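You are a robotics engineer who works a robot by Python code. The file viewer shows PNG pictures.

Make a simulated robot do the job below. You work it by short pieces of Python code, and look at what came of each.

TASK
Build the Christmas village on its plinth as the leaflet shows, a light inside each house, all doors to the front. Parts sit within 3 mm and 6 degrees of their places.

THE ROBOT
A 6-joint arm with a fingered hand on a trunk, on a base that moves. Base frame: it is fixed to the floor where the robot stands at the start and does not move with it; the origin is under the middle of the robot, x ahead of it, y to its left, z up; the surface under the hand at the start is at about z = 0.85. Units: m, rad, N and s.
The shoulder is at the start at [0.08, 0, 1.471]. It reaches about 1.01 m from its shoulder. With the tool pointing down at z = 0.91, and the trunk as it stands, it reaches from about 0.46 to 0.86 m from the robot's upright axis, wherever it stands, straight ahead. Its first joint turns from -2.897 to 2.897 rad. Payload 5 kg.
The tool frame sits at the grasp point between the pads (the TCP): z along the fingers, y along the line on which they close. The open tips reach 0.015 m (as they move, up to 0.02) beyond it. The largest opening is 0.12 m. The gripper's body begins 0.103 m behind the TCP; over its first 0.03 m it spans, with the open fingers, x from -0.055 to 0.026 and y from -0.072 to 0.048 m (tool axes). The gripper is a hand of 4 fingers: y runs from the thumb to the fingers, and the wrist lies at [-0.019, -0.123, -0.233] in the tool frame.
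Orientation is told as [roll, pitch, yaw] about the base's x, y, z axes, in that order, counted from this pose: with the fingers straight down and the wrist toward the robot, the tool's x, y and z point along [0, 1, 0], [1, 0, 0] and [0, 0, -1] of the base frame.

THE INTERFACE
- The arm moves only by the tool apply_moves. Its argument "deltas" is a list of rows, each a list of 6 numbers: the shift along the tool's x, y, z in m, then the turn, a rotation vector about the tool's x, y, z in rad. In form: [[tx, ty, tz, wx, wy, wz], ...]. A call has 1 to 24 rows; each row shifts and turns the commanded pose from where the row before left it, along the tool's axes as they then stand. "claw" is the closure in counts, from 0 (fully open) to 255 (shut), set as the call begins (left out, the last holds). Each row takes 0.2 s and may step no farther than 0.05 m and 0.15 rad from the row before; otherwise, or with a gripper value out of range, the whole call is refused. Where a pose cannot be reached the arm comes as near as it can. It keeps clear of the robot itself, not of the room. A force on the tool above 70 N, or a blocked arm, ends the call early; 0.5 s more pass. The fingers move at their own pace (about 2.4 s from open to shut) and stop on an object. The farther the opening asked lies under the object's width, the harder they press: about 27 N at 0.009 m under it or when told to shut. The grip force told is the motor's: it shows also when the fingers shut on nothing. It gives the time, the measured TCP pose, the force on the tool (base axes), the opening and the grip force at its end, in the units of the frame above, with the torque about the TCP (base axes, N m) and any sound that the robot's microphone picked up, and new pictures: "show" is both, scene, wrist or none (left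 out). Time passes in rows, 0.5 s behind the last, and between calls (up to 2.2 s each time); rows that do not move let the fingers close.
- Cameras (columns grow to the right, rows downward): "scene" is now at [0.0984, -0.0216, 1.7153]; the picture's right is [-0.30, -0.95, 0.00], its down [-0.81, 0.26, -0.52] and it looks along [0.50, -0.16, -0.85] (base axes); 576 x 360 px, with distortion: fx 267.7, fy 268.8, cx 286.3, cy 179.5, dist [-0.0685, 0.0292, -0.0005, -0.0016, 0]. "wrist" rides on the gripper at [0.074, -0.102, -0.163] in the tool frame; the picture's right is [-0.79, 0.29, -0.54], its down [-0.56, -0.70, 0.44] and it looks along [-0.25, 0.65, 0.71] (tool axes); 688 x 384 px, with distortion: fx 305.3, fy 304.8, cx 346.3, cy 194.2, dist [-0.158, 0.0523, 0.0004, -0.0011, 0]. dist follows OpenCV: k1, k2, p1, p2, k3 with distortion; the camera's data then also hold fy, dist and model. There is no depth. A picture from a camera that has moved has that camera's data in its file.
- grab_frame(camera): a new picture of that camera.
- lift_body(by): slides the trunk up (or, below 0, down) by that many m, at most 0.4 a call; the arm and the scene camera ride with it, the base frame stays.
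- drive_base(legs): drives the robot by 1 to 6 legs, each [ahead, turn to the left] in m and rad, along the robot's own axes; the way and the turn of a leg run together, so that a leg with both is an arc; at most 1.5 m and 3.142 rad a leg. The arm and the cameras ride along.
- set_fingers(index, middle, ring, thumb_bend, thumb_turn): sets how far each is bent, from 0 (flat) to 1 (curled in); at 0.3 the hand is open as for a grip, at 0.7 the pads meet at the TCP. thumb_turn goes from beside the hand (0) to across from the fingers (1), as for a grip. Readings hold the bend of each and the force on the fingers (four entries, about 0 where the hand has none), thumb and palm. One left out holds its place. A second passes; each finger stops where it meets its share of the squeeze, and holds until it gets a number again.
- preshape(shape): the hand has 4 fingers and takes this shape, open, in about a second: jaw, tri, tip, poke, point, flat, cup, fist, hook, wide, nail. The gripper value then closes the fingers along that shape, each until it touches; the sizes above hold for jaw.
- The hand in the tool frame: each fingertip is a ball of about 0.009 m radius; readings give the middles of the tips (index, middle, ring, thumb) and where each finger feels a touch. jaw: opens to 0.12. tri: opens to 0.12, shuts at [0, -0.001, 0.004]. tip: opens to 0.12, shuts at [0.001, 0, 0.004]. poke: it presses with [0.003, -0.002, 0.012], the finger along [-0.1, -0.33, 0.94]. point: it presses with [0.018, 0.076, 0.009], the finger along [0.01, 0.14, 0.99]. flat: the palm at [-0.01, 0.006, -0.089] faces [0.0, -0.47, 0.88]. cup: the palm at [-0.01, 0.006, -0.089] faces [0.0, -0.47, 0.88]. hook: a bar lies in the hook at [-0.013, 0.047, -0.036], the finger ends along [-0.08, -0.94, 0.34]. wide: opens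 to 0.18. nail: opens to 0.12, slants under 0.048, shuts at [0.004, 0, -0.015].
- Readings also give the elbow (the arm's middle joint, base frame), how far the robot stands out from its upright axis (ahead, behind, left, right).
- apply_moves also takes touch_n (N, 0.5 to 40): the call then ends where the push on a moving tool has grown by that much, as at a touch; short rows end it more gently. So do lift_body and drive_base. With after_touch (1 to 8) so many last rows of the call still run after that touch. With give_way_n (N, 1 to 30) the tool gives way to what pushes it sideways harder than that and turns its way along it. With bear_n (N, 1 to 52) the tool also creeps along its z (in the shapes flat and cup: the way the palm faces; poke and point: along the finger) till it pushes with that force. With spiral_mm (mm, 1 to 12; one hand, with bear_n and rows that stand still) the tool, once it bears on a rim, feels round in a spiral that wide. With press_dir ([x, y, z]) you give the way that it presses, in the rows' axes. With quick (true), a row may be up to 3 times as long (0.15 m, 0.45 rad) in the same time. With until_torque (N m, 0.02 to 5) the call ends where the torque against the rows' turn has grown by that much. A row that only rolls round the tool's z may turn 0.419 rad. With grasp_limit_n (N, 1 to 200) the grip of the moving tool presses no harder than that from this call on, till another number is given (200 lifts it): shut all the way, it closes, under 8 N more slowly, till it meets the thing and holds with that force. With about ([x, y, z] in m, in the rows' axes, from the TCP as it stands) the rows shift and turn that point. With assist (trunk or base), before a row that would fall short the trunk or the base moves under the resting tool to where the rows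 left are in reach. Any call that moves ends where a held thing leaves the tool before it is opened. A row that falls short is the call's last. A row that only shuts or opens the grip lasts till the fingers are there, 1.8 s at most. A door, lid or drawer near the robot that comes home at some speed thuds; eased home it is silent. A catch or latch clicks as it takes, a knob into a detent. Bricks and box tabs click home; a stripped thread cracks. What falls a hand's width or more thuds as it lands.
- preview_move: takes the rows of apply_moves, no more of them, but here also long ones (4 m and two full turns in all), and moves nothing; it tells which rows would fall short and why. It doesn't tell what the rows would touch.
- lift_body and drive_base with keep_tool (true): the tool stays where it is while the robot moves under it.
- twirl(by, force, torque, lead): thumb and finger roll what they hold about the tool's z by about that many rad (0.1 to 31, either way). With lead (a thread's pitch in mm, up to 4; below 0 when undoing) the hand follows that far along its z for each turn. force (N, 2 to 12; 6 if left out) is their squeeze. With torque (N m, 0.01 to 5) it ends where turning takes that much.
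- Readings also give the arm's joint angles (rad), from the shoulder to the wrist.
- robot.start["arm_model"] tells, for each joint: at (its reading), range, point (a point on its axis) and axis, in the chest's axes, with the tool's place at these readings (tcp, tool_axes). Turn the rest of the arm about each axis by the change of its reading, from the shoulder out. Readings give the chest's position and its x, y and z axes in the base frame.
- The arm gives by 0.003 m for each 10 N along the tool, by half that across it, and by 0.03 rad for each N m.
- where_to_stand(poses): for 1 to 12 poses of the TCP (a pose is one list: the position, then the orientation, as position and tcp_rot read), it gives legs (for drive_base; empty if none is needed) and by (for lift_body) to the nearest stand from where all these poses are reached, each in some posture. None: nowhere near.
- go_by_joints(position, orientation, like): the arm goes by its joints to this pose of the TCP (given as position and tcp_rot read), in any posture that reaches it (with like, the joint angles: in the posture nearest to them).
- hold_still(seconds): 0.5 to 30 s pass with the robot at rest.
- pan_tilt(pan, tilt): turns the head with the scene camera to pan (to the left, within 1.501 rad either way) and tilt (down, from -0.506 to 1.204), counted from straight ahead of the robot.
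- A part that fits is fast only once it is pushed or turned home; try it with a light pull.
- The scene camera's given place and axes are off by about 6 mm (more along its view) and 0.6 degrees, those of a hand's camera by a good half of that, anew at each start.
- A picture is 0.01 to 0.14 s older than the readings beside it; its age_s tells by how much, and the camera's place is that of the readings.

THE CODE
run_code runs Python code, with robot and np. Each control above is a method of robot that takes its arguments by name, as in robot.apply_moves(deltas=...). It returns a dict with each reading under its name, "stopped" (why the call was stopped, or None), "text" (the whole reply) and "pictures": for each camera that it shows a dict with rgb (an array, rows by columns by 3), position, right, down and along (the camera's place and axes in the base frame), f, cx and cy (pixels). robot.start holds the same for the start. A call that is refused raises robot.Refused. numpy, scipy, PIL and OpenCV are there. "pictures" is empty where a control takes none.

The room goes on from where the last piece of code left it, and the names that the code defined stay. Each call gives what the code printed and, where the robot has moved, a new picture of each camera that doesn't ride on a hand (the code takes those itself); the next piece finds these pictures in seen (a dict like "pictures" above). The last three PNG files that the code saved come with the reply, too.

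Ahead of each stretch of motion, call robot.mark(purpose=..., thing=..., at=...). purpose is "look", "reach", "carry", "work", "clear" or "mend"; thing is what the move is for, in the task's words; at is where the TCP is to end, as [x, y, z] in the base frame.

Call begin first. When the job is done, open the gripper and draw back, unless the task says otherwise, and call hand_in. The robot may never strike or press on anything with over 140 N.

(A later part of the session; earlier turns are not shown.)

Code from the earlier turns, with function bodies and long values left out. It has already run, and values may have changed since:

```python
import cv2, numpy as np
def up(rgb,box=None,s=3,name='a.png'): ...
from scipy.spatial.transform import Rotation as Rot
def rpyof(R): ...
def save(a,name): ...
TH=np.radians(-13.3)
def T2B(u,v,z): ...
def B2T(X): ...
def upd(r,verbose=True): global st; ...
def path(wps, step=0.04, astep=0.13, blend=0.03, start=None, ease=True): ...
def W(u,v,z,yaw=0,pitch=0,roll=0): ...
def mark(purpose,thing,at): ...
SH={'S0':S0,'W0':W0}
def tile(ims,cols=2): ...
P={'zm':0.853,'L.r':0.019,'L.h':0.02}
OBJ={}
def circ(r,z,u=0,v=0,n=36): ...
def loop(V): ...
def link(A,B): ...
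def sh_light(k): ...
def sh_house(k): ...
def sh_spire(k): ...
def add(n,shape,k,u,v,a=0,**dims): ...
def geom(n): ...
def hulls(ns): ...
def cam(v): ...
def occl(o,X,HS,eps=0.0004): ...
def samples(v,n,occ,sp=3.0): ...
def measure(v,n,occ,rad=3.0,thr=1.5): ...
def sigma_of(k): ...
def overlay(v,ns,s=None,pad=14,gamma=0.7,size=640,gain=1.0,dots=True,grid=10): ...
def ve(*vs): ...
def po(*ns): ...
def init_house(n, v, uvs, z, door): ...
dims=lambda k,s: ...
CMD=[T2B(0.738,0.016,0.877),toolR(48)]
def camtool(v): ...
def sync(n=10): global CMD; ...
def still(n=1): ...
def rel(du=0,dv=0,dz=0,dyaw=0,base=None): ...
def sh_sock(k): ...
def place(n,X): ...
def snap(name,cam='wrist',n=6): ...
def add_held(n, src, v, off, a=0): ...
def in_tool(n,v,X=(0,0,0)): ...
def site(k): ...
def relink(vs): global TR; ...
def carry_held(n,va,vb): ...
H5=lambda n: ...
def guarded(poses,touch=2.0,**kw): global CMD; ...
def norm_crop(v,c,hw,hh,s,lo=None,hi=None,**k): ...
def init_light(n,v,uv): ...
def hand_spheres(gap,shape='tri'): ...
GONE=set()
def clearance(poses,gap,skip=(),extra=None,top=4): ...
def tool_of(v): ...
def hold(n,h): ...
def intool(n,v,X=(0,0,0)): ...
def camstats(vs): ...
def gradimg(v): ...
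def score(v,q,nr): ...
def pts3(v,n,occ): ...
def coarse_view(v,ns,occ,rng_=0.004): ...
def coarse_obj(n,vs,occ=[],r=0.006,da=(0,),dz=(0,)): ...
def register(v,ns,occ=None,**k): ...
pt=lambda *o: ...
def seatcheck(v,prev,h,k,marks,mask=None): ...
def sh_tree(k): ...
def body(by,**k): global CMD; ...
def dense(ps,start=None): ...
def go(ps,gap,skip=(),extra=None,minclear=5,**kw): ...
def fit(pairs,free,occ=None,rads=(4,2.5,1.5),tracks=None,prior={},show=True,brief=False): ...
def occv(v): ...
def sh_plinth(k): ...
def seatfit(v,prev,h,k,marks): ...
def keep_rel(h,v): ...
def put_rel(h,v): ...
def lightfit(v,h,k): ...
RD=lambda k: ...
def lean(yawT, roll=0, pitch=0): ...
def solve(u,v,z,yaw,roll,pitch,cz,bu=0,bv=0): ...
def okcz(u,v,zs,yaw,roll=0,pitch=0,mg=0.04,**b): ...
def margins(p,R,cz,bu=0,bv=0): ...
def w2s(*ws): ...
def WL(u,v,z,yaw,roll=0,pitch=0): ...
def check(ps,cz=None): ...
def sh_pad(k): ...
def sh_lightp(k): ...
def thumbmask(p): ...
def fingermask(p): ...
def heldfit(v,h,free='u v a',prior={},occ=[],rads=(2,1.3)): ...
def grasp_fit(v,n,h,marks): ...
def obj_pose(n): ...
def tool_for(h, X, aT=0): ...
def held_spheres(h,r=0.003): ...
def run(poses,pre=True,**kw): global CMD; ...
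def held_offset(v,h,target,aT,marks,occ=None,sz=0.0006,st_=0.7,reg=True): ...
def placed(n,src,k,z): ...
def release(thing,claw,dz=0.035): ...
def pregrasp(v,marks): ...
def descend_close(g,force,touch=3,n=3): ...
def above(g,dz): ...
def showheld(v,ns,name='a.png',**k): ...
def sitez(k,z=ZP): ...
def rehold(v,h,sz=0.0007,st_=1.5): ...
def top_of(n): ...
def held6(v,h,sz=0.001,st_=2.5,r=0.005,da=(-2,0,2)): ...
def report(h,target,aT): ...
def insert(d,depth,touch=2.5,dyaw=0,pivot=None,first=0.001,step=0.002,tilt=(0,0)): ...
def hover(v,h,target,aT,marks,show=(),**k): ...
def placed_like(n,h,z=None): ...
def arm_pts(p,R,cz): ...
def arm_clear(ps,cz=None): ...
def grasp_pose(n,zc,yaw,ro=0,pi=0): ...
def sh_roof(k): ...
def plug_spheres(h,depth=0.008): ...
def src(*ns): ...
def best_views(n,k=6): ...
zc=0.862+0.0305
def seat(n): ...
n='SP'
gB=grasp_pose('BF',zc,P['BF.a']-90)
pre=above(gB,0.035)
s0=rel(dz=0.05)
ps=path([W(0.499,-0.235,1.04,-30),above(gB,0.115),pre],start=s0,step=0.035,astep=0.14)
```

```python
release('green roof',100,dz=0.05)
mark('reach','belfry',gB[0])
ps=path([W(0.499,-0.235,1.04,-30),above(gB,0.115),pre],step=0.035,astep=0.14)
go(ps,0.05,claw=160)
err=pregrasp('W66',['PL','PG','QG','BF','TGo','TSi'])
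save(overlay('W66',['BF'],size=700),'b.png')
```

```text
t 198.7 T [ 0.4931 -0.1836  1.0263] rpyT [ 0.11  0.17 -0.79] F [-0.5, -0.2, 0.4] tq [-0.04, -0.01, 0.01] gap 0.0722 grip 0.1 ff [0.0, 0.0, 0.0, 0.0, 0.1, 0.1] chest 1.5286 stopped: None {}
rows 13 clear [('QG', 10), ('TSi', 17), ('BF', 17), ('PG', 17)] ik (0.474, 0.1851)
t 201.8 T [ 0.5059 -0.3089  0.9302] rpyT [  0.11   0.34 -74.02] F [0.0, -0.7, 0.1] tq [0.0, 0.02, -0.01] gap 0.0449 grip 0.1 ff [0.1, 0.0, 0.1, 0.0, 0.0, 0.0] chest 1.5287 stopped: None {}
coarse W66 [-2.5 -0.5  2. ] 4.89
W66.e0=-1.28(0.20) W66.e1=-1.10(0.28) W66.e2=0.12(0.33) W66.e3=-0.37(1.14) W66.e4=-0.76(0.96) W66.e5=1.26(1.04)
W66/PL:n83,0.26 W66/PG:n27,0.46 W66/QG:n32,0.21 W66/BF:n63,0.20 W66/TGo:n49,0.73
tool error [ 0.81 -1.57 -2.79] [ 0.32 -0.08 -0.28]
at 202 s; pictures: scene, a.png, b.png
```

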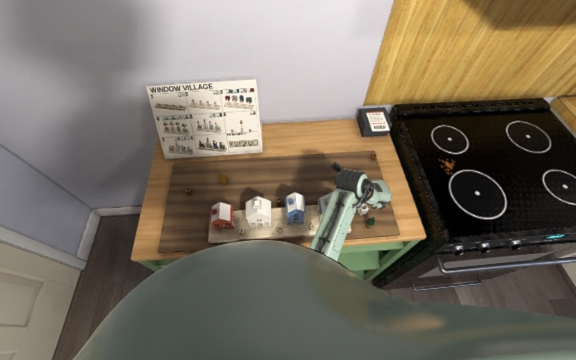

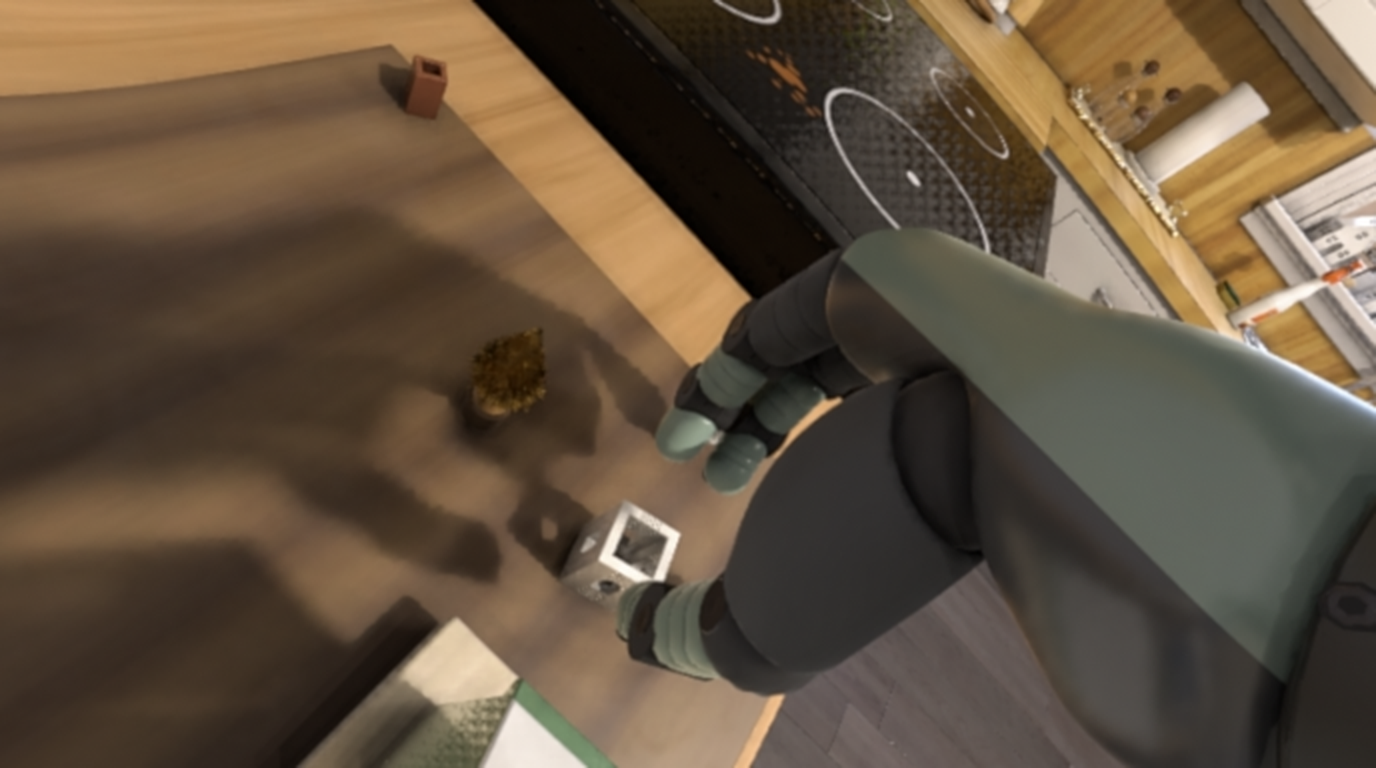

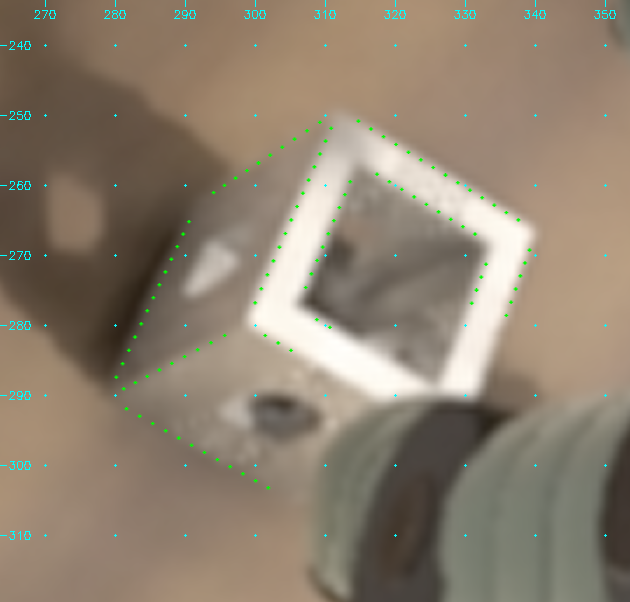

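```python
g=(gB[0]-T2B(err[0],err[1],-0.002),gB[1])
descend_close(g,8)
snap('W67');grasp_fit('W67','BF','hBF',['PL','PG','QG','BF','TGo']);showheld('W67',['hBF']);print({k:round(P['hBF.'+k],4) for k in 'uvaz'})
```

```text
t 203.6 T [ 0.5043 -0.3067  0.8988] rpyT [  0.11   0.34 -74.02] F [0.3, 0.3, 0.5] tq [-0.01, 0.02, 0.01] gap 0.0449 grip 0.1 ff [0.0, 0.1, 0.0, 0.0, 0.1, 0.0] chest 1.5286 stopped: None {}
[[0.0105, 0.0318, 0.0051], [-0.0107, 0.032, 0.004], [-0.0334, -0.0077, -0.0648], [0.0003, -0.0313, 0.0029]] None
t 205.5 T [ 0.5041 -0.3067  0.8989] rpyT [  0.11   0.34 -74.02] F [-0.3, -0.4, 0.3] tq [0.04, -0.01, 0.01] gap 0.0226 grip 8.3 ff [3.1, 4.1, 0.0, 0.1, 7.1, 0.0] chest 1.5286 stopped: None {}
[[0.0114, 0.0197, 0.0048], [-0.011, 0.0191, 0.0051], [-0.0333, -0.0077, -0.0715], [0.0006, -0.0206, 0.0031]] [[0.0124, 0.0135, 0.0053], [-0.0112, 0.0119, 0.0041], None, [-0.0001, -0.0146, 0.0026]]
coarse W67 [-0.5  0.   2. ] 4.59
W67.e0=-0.38(0.13) W67.e1=-0.74(0.25) W67.e2=0.40(0.34) W67.e3=-1.33(1.15) W67.e4=1.32(0.91) W67.e5=-0.96(0.97)
W67/PL:n95,0.25 W67/PG:n42,0.16 W67/QG:n45,0.26 W67/BF:n40,0.63 W67/TGo:n52,0.59
BF.u=504.92(0.14) BF.v=-304.89(0.23) BF.a=12.14(1.09)
W67/BF:n62,0.23
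in tool [ 0.0009 -0.0022  0.037 ]
{'u': np.float64(0.5049), 'v': np.float64(-0.3049), 'a': np.float64(12.1381), 'z': np.float64(0.862)}
at 205 s; pictures: scene, a.png
```

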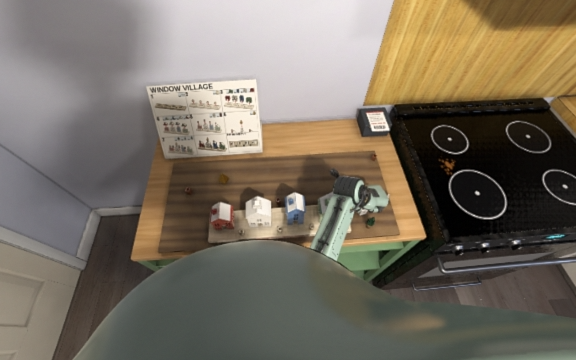

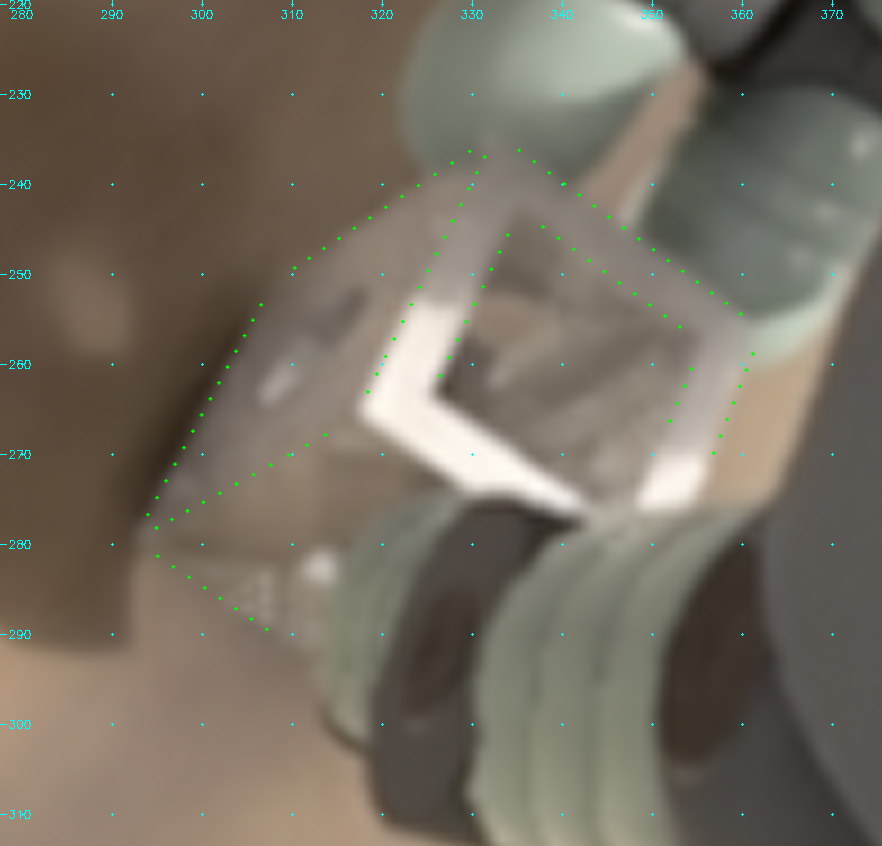

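```python
P['hBF.a']=15
held6('W67','hBF',sz=0.0005,st_=2.5,r=0.003)
showheld('W67',['hBF']);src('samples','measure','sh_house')
```

```text
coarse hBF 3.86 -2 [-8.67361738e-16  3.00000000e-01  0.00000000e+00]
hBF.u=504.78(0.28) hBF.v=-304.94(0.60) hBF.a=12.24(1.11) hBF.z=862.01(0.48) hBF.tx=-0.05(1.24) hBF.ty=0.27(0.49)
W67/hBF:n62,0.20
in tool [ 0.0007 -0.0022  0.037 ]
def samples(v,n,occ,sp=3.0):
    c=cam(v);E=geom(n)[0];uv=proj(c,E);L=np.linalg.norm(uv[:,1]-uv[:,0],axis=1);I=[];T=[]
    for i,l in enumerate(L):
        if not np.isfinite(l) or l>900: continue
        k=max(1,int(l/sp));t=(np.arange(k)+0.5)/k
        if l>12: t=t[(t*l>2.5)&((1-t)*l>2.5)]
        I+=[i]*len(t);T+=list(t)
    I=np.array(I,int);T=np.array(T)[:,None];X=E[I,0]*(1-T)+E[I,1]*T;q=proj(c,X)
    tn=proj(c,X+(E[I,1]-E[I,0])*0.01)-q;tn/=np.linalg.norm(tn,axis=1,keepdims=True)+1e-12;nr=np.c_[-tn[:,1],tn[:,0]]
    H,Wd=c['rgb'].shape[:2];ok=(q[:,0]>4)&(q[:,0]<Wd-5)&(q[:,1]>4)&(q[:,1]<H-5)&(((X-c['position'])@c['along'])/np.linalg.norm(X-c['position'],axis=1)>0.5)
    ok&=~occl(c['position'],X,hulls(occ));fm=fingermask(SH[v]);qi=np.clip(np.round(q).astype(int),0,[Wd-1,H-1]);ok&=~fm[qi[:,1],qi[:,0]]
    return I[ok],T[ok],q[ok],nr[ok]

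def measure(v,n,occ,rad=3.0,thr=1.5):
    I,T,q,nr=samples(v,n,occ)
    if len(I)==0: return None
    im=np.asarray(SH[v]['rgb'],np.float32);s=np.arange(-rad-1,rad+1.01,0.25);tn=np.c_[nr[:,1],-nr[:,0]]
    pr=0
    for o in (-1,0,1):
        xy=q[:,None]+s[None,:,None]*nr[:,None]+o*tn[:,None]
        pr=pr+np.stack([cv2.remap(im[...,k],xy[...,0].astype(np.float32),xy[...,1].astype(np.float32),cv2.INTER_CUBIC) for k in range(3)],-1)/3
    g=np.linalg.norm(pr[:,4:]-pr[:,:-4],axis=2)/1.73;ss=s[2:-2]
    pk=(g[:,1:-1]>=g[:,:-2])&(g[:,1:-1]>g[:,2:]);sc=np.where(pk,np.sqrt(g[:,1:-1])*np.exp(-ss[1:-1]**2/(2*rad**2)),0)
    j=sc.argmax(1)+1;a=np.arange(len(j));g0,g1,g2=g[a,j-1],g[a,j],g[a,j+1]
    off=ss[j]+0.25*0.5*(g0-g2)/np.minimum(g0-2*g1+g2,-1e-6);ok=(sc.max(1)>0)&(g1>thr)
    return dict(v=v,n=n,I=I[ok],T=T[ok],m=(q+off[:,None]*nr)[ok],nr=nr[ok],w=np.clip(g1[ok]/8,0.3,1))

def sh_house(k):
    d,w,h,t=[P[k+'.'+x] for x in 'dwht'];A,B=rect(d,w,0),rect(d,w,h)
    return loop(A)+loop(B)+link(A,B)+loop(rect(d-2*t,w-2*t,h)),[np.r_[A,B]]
at 205 s; pictures: a.png
```

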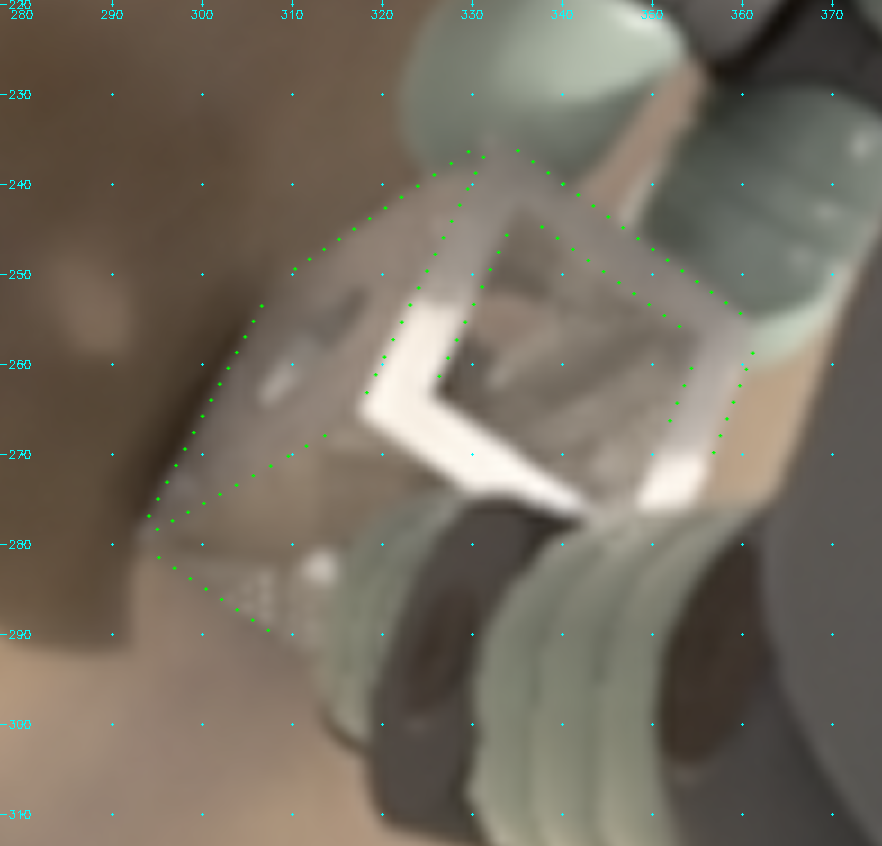

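```python
keep_rel('hBF','W67')
goal=tool_for('hBF',seat('QW')+[0,0,0.013],P['QW.a']+90);e=np.degrees(rpyof(Rot.from_euler('z',-TH).as_matrix()@goal[1]));print(B2T(goal[0]),e)
ps=path([rel(dz=0.12),W(0.505,-0.24,1.065,-55),W(0.50,-0.05,1.078,-12),above(goal,0.02),goal],step=0.045,blend=0.03)
print(len(ps),clearance(dense(ps[:-1]),0.026,extra=held_spheres('hBF')),check(ps),arm_clear(ps))
for p in ps: print(np.round(B2T(p[0]),3),clearance([p],0.026,extra=held_spheres('hBF'),top=2),check([p]))
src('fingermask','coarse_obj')
```

```text
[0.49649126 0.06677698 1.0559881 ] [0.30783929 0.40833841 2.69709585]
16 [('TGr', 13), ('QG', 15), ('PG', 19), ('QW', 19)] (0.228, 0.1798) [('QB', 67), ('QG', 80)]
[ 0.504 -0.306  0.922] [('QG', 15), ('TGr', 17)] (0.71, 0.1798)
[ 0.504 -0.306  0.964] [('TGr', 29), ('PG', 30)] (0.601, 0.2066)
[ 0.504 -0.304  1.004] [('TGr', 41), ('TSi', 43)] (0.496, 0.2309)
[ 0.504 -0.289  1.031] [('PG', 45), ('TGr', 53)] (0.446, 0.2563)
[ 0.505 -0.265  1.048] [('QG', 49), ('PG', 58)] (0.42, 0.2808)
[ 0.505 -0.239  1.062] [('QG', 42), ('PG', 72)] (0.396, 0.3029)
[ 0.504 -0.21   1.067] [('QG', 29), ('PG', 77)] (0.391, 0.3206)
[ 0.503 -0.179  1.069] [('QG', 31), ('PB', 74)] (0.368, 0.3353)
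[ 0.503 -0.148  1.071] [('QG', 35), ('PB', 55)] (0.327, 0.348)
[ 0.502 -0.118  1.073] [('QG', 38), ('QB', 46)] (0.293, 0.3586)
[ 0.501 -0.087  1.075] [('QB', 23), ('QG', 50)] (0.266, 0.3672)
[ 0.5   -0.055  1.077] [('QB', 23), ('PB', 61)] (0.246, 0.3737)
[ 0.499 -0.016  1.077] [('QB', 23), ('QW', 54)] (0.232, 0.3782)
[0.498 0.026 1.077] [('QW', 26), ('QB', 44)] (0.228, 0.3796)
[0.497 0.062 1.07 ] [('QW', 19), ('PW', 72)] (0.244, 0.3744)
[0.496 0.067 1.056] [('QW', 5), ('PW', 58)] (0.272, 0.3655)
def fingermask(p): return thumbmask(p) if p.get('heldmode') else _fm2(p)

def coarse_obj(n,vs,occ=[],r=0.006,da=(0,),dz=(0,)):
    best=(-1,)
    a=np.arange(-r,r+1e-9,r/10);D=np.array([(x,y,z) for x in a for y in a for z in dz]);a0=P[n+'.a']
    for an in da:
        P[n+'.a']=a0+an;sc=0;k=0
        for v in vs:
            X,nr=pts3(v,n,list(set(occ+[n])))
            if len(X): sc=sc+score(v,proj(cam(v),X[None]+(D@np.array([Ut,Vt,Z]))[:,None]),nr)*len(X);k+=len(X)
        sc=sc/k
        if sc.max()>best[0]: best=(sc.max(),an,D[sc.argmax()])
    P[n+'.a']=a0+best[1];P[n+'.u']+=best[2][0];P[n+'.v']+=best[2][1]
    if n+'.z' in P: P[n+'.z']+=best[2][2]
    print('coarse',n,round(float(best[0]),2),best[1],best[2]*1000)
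at 205 s; pictures: none, as the robot has not moved
```

```python
g=B2T(goal[0]);goal=W(g[0]-0.0005,g[1],g[2],2.7)
ps=path([rel(dz=0.12),W(0.505,-0.24,1.065,-55),W(0.50,-0.05,1.078,-12),above(goal,0.02),goal],step=0.045,blend=0.03)
mark('carry','belfry',goal[0]-[0,0,0.013])
go(ps,0.026,extra=held_spheres('hBF'),minclear=4)
MK=['PL','PW','PR','PB','QR','QB','QW','t1','t2']
d,da=hover('W68','hBF',lambda:seat('QW'),P['QW.a']+90,MK,show=['QW'],r=0.003,sz=0.0007)
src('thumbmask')
```

```text
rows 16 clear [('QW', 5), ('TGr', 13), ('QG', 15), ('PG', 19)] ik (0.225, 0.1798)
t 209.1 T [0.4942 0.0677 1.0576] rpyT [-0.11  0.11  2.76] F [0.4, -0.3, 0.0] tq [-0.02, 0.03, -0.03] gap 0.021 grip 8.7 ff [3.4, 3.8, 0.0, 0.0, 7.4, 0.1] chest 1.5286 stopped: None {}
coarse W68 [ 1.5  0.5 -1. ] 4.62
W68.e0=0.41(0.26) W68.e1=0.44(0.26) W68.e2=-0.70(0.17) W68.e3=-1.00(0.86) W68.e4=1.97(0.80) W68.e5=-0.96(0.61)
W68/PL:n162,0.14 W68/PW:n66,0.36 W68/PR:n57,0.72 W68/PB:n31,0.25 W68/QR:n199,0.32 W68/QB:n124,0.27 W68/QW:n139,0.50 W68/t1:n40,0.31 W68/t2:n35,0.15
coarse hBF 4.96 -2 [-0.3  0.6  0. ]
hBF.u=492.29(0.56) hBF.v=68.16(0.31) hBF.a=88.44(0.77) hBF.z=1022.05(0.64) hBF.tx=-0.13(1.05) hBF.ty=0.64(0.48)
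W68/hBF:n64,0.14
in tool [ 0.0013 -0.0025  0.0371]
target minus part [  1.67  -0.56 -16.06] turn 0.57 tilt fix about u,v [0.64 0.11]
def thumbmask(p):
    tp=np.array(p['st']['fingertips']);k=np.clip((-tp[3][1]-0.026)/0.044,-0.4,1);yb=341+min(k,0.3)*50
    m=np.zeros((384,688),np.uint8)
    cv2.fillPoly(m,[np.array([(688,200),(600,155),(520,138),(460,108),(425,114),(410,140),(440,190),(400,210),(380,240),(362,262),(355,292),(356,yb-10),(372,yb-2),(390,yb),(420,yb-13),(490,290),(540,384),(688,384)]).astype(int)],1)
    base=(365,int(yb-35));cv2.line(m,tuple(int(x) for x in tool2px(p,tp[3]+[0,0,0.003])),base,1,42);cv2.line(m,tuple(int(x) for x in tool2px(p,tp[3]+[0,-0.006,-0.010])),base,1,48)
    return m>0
at 209 s; pictures: scene, a.png, b.png
```

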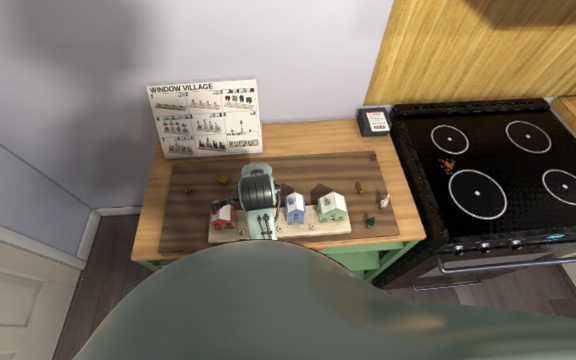

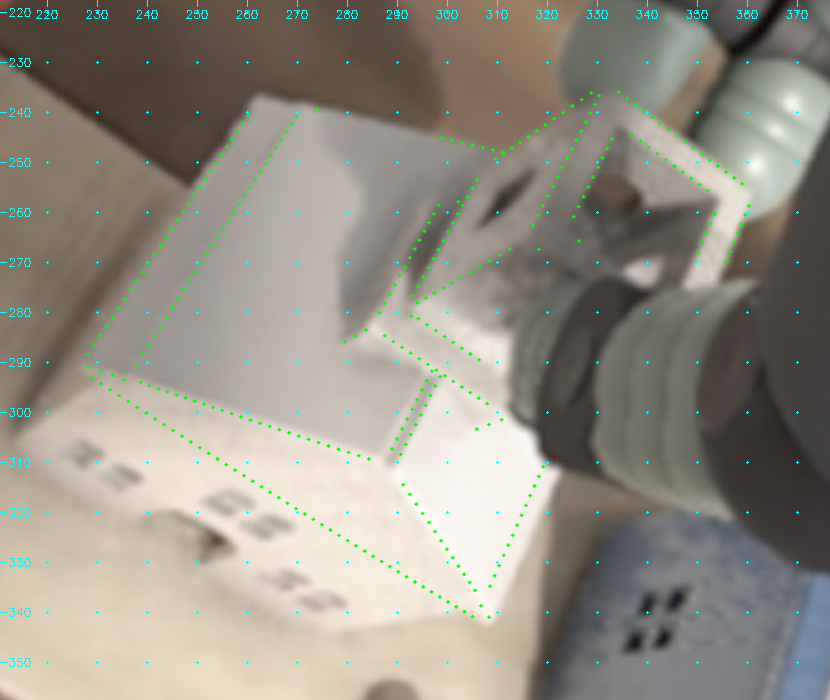

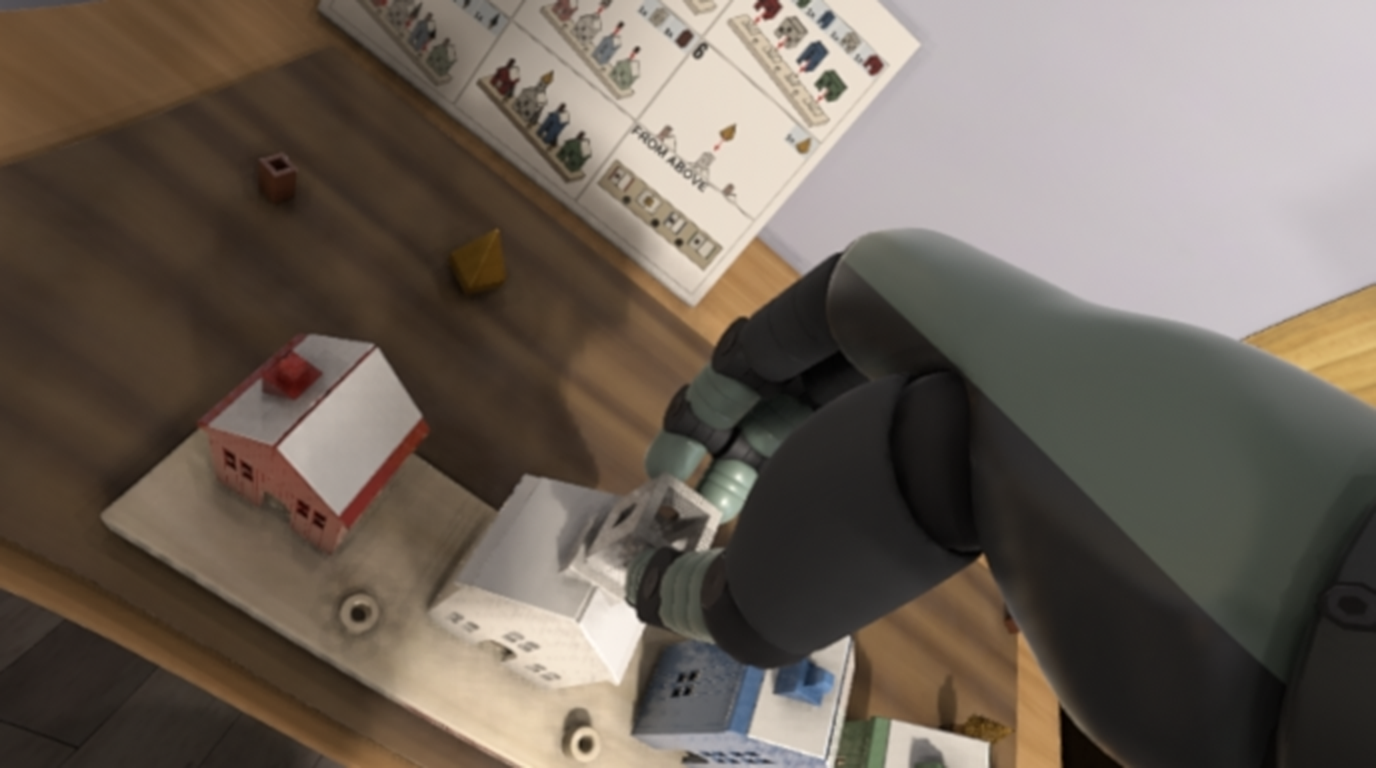

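```python
occ_=lambda v:[n for n in OBJ if n not in GONE and n[0]!='h']+(['hBF'] if v=='W68' else [])
print({k:round(P['QW.'+k],4) for k in 'uvaz'})
fit([(v,n) for v in ['W64','W65','W68'] for n in ['QW','PW','QB','PL']]+[('W68',n) for n in ['QR','t1','t2','PB']],po('QW')+['QW.z']+ve('W68'),occ=occ_,rads=(2.5,1.5,1.2),show=2)
put_rel('hBF','W68');held6('W68','hBF',sz=0.0007,r=0.002)
d,da=report('hBF',seat('QW'),P['QW.a']+90)
save(tile([overlay('W68',['QW','hBF'],size=700,gamma=1.6),overlay('W68',['QW','hBF'],size=700,gamma=1.6,dots=False),overlay('W65',['QW'],size=600),overlay('W64',['QW'],size=600)]),'a.png')
```

```text
{'u': np.float64(0.494), 'v': np.float64(0.0677), 'a': np.float64(-0.9923), 'z': np.float64(0.9617)}
QW.u=494.45(0.12) QW.v=68.17(0.13) QW.a=-1.14(0.18) QW.z=961.08(0.18) W68.e0=0.15(0.29) W68.e1=0.22(0.28) W68.e2=-0.67(0.17) W68.e3=-1.42(0.90) W68.e4=2.38(0.83) W68.e5=-1.46(0.65)
W64/QW:n91,0.20 W64/PW:n69,0.29 W64/QB:n275,0.26 W64/PL:n237,0.17 W65/QW:n85,0.21 W65/PW:n61,0.26 W65/QB:n289,0.25 W65/PL:n242,0.19 W68/QW:n135,0.32 W68/PW:n64,0.37 W68/QB:n123,0.27 W68/PL:n162,0.13 W68/QR:n197,0.26 W68/t1:n40,0.32 W68/t2:n35,0.18 W68/PB:n31,0.30
coarse hBF 4.96 -2 [-0.4  0.6  0. ]
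hBF.u=492.32(0.57) hBF.v=68.34(0.31) hBF.a=88.43(0.78) hBF.z=1022.02(0.64) hBF.tx=-0.12(1.05) hBF.ty=0.67(0.48)
W68/hBF:n64,0.16
in tool [ 0.0013 -0.0026  0.0371]
target minus part [  2.12  -0.3  -16.6 ] turn 0.43 tilt fix about u,v [0.68 0.1 ]
at 209 s; pictures: a.png
```

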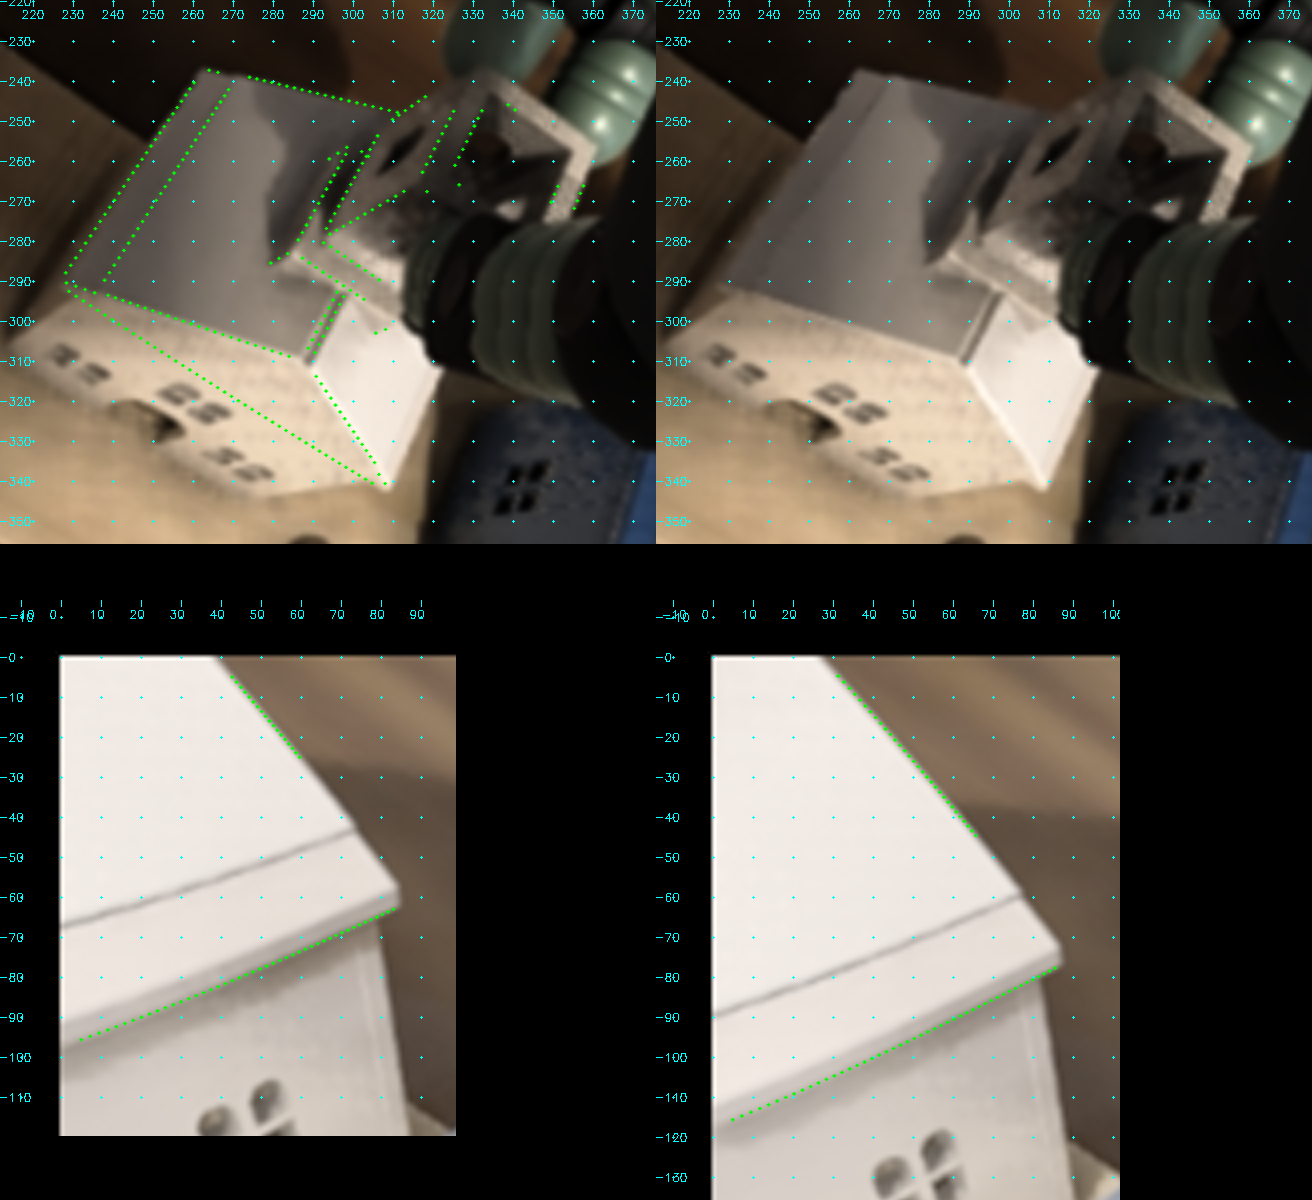

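```python
o,_=obj_pose('hBF')
r=insert([0.0019,-0.0003],0.02,touch=3,dyaw=0.4,pivot=o,first=0.003)
d,da=hover('W69','hBF',lambda:seat('QW'),P['QW.a']+90,MK,show=['QW'],r=0.003,sz=0.0007)
```

```text
t 211.4 T [0.4978 0.0654 1.043 ] rpyT [0.11 0.11 3.22] F [-1.3, 0.1, 1.2] tq [0.04, 0.02, 0.01] gap 0.0226 grip 8.4 ff [3.4, 3.9, 0.0, 0.0, 8.1, 0.0] chest 1.5286 stopped: stopped in row 9: the force on the tool changed by as much as was asked; the commanded pose now lies on the row's line, as far along as the tool got {}
sync [0.498  0.066  1.0432] vs old [ 0.07 -0.53  7.24] [0.06 0.1  0.06] rms 0.91
[[0.0105, 0.0197, 0.0057], [-0.0115, 0.018, 0.0037], [-0.0337, -0.0047, -0.0792], [0.0, -0.021, 0.0028]] [[0.0119, 0.0136, 0.0051], [-0.011, 0.0113, 0.004], None, [0.0003, -0.0145, 0.0034]]
coarse W69 [1.5 0.  0. ] 4.54
W69.e0=0.63(0.24) W69.e1=-0.02(0.25) W69.e2=-0.30(0.16) W69.e3=-0.54(0.85) W69.e4=1.95(0.76) W69.e5=-1.01(0.59)
W69/PL:n174,0.10 W69/PW:n78,0.43 W69/PR:n65,0.71 W69/PB:n36,0.14 W69/QR:n212,0.25 W69/QB:n124,0.29 W69/QW:n150,0.58 W69/t1:n40,0.42 W69/t2:n29,0.17
coarse hBF 4.32 0 [-6.00000000e-01 -8.67361738e-16  0.00000000e+00]
hBF.u=493.94(0.57) hBF.v=67.18(0.34) hBF.a=88.73(0.79) hBF.z=1007.20(0.64) hBF.tx=2.24(1.07) hBF.ty=0.52(0.55)
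W69/hBF:n66,0.25
in tool [ 0.0009 -0.0038  0.0369]
target minus part [ 0.5   0.86 -1.78] turn 0.13 tilt fix about u,v [ 0.47 -2.25]
at 211 s; pictures: scene, a.png, b.png
```

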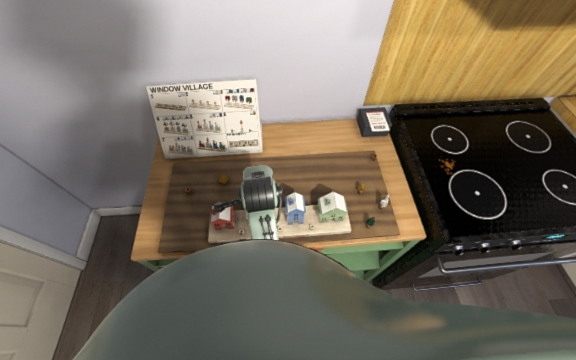

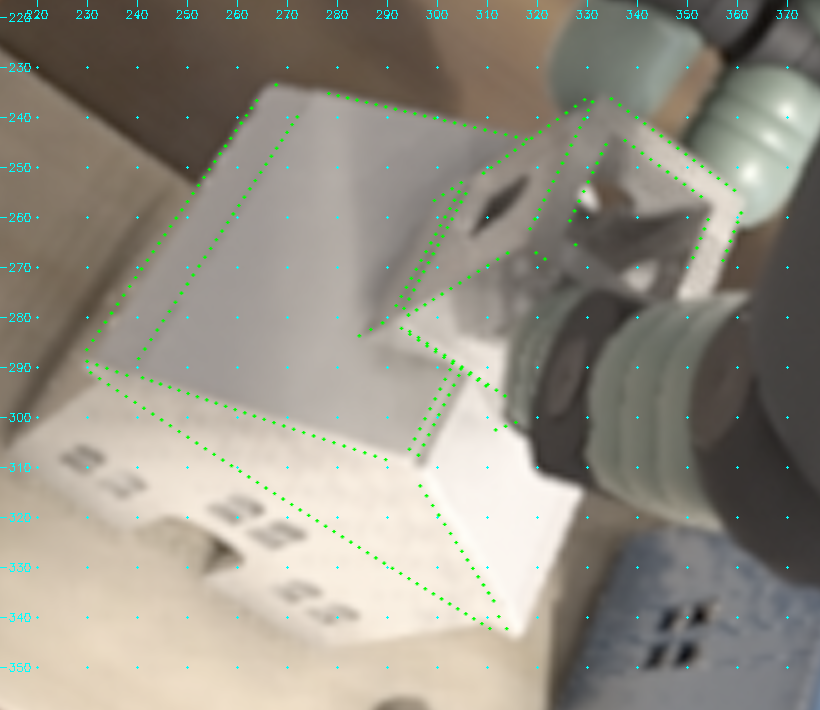

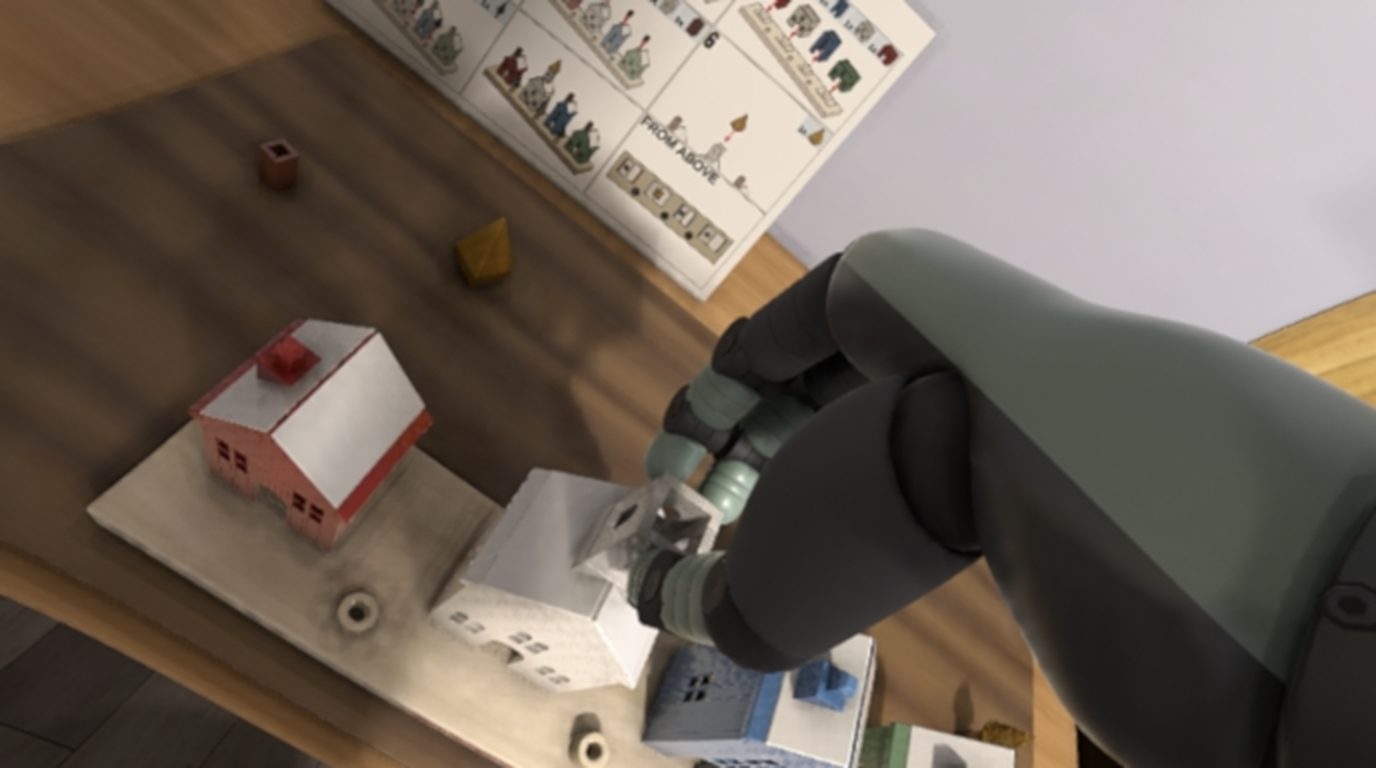

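```python
mark('work','belfry',CMD[0]-[0,0,0.001])
r=insert([-0.001,0.0005],0.004,touch=3,first=0.0003,step=0.001)
d,da=hover('W70','hBF',lambda:seat('QW'),P['QW.a']+90,MK,show=['QW'],r=0.003,sz=0.0007)
```

```text
t 212.8 T [0.4959 0.0655 1.0431] rpyT [0.11 0.   3.22] F [-0.5, -0.2, 1.9] tq [0.01, 0.03, -0.02] gap 0.0216 grip 8.2 ff [3.6, 3.6, 0.2, 0.0, 7.5, 0.0] chest 1.5286 stopped: stopped in row 4: the force on the tool changed by as much as was asked; the commanded pose now lies on the row's line, as far along as the tool got {}
sync [0.4975 0.0667 1.0428] vs old [0.49 0.25 3.53] [-0.03  0.08  0.06] rms 0.93
[[0.0105, 0.0197, 0.0057], [-0.0102, 0.0188, 0.005], [-0.0337, -0.0047, -0.0792], [0.0, -0.021, 0.0028]] [[0.0126, 0.0129, 0.0058], [-0.0104, 0.012, 0.0054], None, [-0.0001, -0.0139, 0.0034]]
coarse W70 [ 0.5  0.5 -1. ] 4.64
W70.e0=0.07(0.24) W70.e1=0.05(0.24) W70.e2=-0.57(0.15) W70.e3=-1.98(0.84) W70.e4=0.43(0.75) W70.e5=-1.49(0.57)
W70/PL:n184,0.11 W70/PW:n69,0.44 W70/PR:n66,0.80 W70/PB:n34,0.28 W70/QR:n212,0.24 W70/QB:n128,0.26 W70/QW:n132,0.44 W70/t1:n40,0.46 W70/t2:n33,0.18
coarse hBF 4.56 2 [-3.00000000e-01 -8.67361738e-16  0.00000000e+00]
hBF.u=493.34(0.53) hBF.v=66.94(0.35) hBF.a=88.92(0.78) hBF.z=1006.95(0.63) hBF.tx=1.47(0.90) hBF.ty=0.50(0.55)
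W70/hBF:n69,0.19
in tool [ 0.0009 -0.0033  0.0369]
target minus part [ 1.11  1.11 -1.53] turn -0.07 tilt fix about u,v [ 0.47 -1.48]
at 213 s; pictures: scene, a.png, b.png
```

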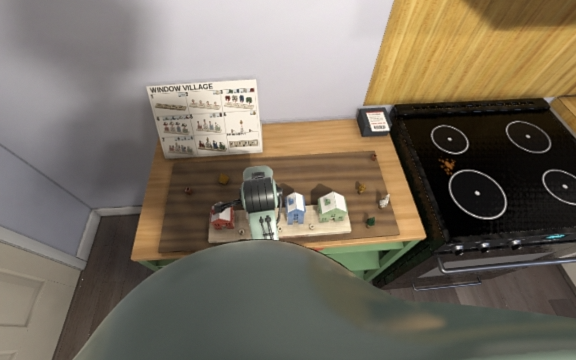

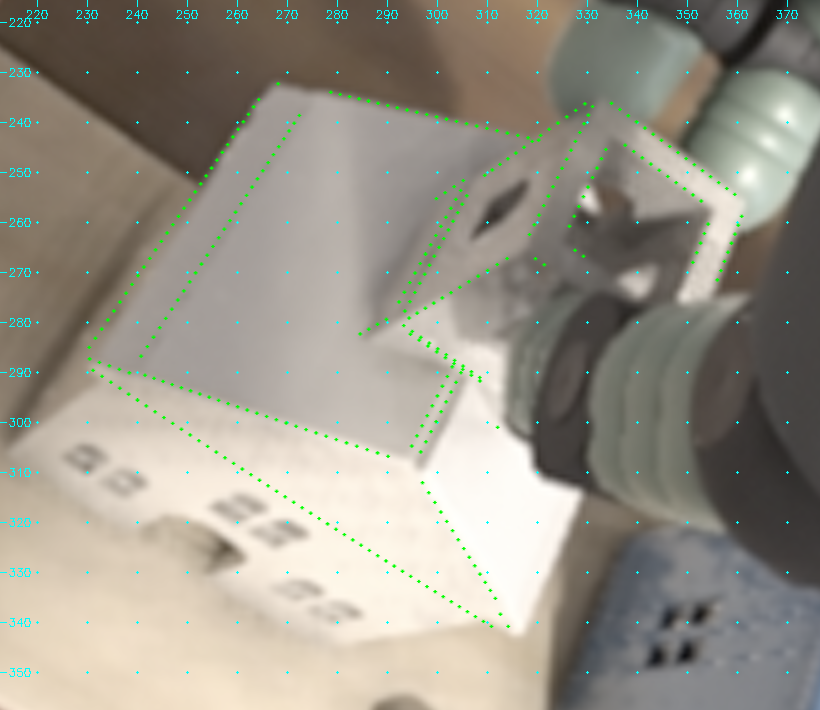

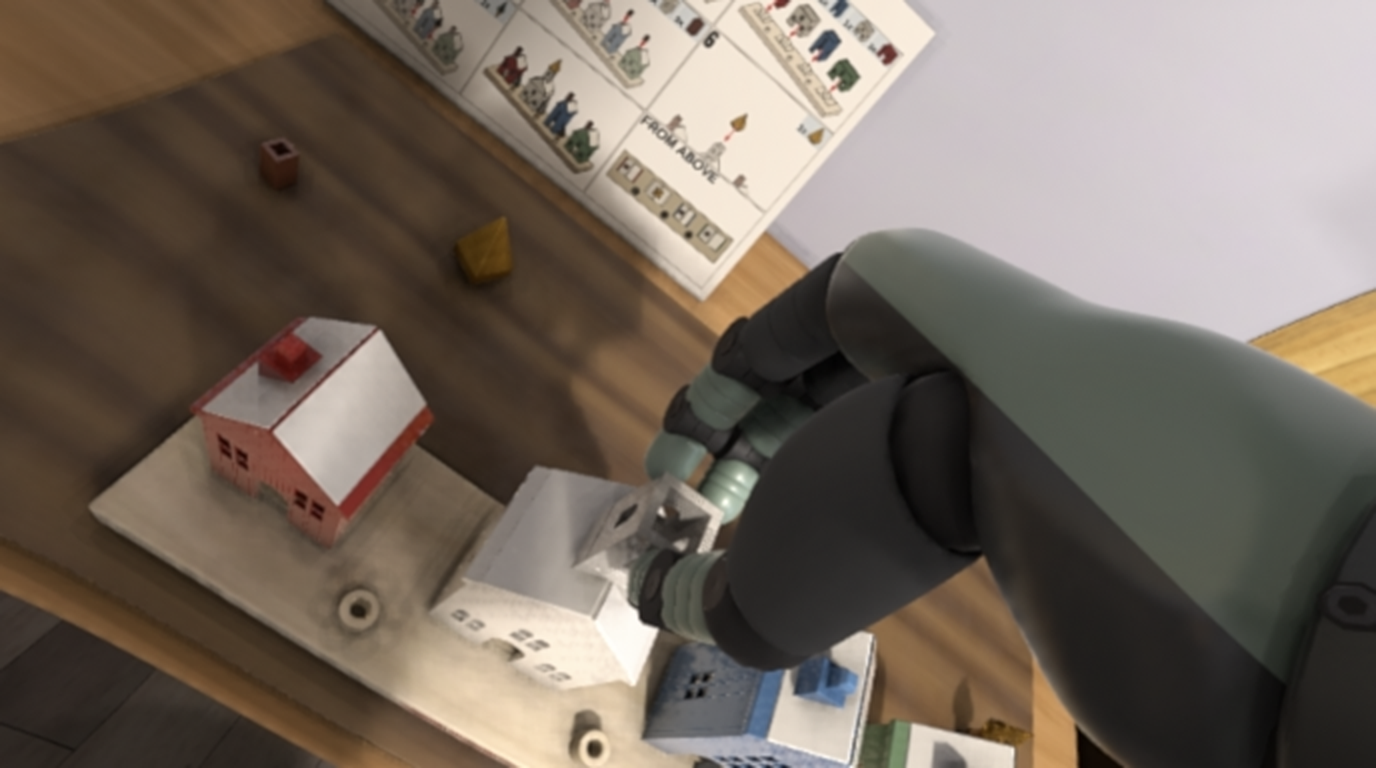

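```python
placed_like('QBF','hBF',z=1.0058)
release('belfry',150,dz=0.038)
snap('W71')
mark('reach','chimney',T2B(P['C1.u'],P['C1.v'],0.886))
r=upd(robot.preshape(shape='tip'));print(r['fingertips'],r['bend'])
snap('W72');register('W71',MK);register('W72',MK)
fit([(v,n) for v in ['W71','W72'] for n in ['QW','QBF']],po('QW','QBF')+['QW.z','QBF.z'],rads=(2.5,1.5,1.2))
save(tile([overlay('W72',['QW','QBF'],size=650,gamma=1.4),overlay('W72',['QW','QBF'],size=650,gamma=1.4,dots=False)]),'a.png');up(SH['W72']['rgb'],None,2,'b.png')
```

```text
t 215.1 T [0.4981 0.0654 1.0815] rpyT [0.06 0.   3.22] F [0.2, 0.4, 0.6] tq [0.0, 0.0, 0.01] gap 0.048 grip 0.1 ff [0.0, 0.1, 0.1, 0.1, 0.0, 0.0] chest 1.5286 stopped: None {}
t 216.0 T [0.4982 0.0654 1.0817] rpyT [0.11 0.   3.22] F [0.1, 0.5, 0.2] tq [-0.02, -0.01, 0.01] gap 0.1144 grip 0.1 ff [0.0, 0.0, 0.0, 0.1, 0.1, 0.1] chest 1.5286 stopped: None {}
[[0.0019, 0.0679, 0.0041], [-0.0117, -0.0037, -0.0499], [-0.0331, -0.0078, -0.0655], [0.0002, -0.069, 0.0015]] [0.31, 0.9, 0.95, 0.34, 0.98]
coarse W71 [0. 0. 0.] 4.62
W71.e0=-0.36(0.30) W71.e1=-0.26(0.29) W71.e2=-0.17(0.21) W71.e3=-1.41(0.90) W71.e4=0.32(0.85) W71.e5=-0.65(0.70)
W71/PL:n119,0.11 W71/PW:n61,0.43 W71/PR:n44,0.53 W71/PB:n24,0.33 W71/QR:n179,0.22 W71/QB:n73,0.26 W71/QW:n110,0.40 W71/t1:n40,0.41 W71/t2:n30,0.21
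coarse W72 [-0.5  0.5  0. ] 4.64
W72.e0=-0.47(0.30) W72.e1=-0.06(0.29) W72.e2=-0.10(0.23) W72.e3=-1.83(0.91) W72.e4=-0.18(0.88) W72.e5=-0.56(0.75)
W72/PL:n123,0.15 W72/PW:n58,0.44 W72/PR:n42,0.85 W72/QR:n180,0.24 W72/QB:n43,0.25 W72/QW:n114,0.43 W72/t1:n40,0.45 W72/t2:n22,0.16
QW.u=494.44(0.36) QW.v=67.07(0.18) QW.a=-1.11(0.26) QBF.u=495.29(0.64) QBF.v=66.08(0.39) QBF.a=89.42(0.63) QW.z=961.37(0.94) QBF.z=1005.06(1.25)
W71/QW:n128,0.41 W71/QBF:n66,0.18 W72/QW:n132,0.40 W72/QBF:n82,0.21
at 216 s; pictures: scene, a.png, b.png
```

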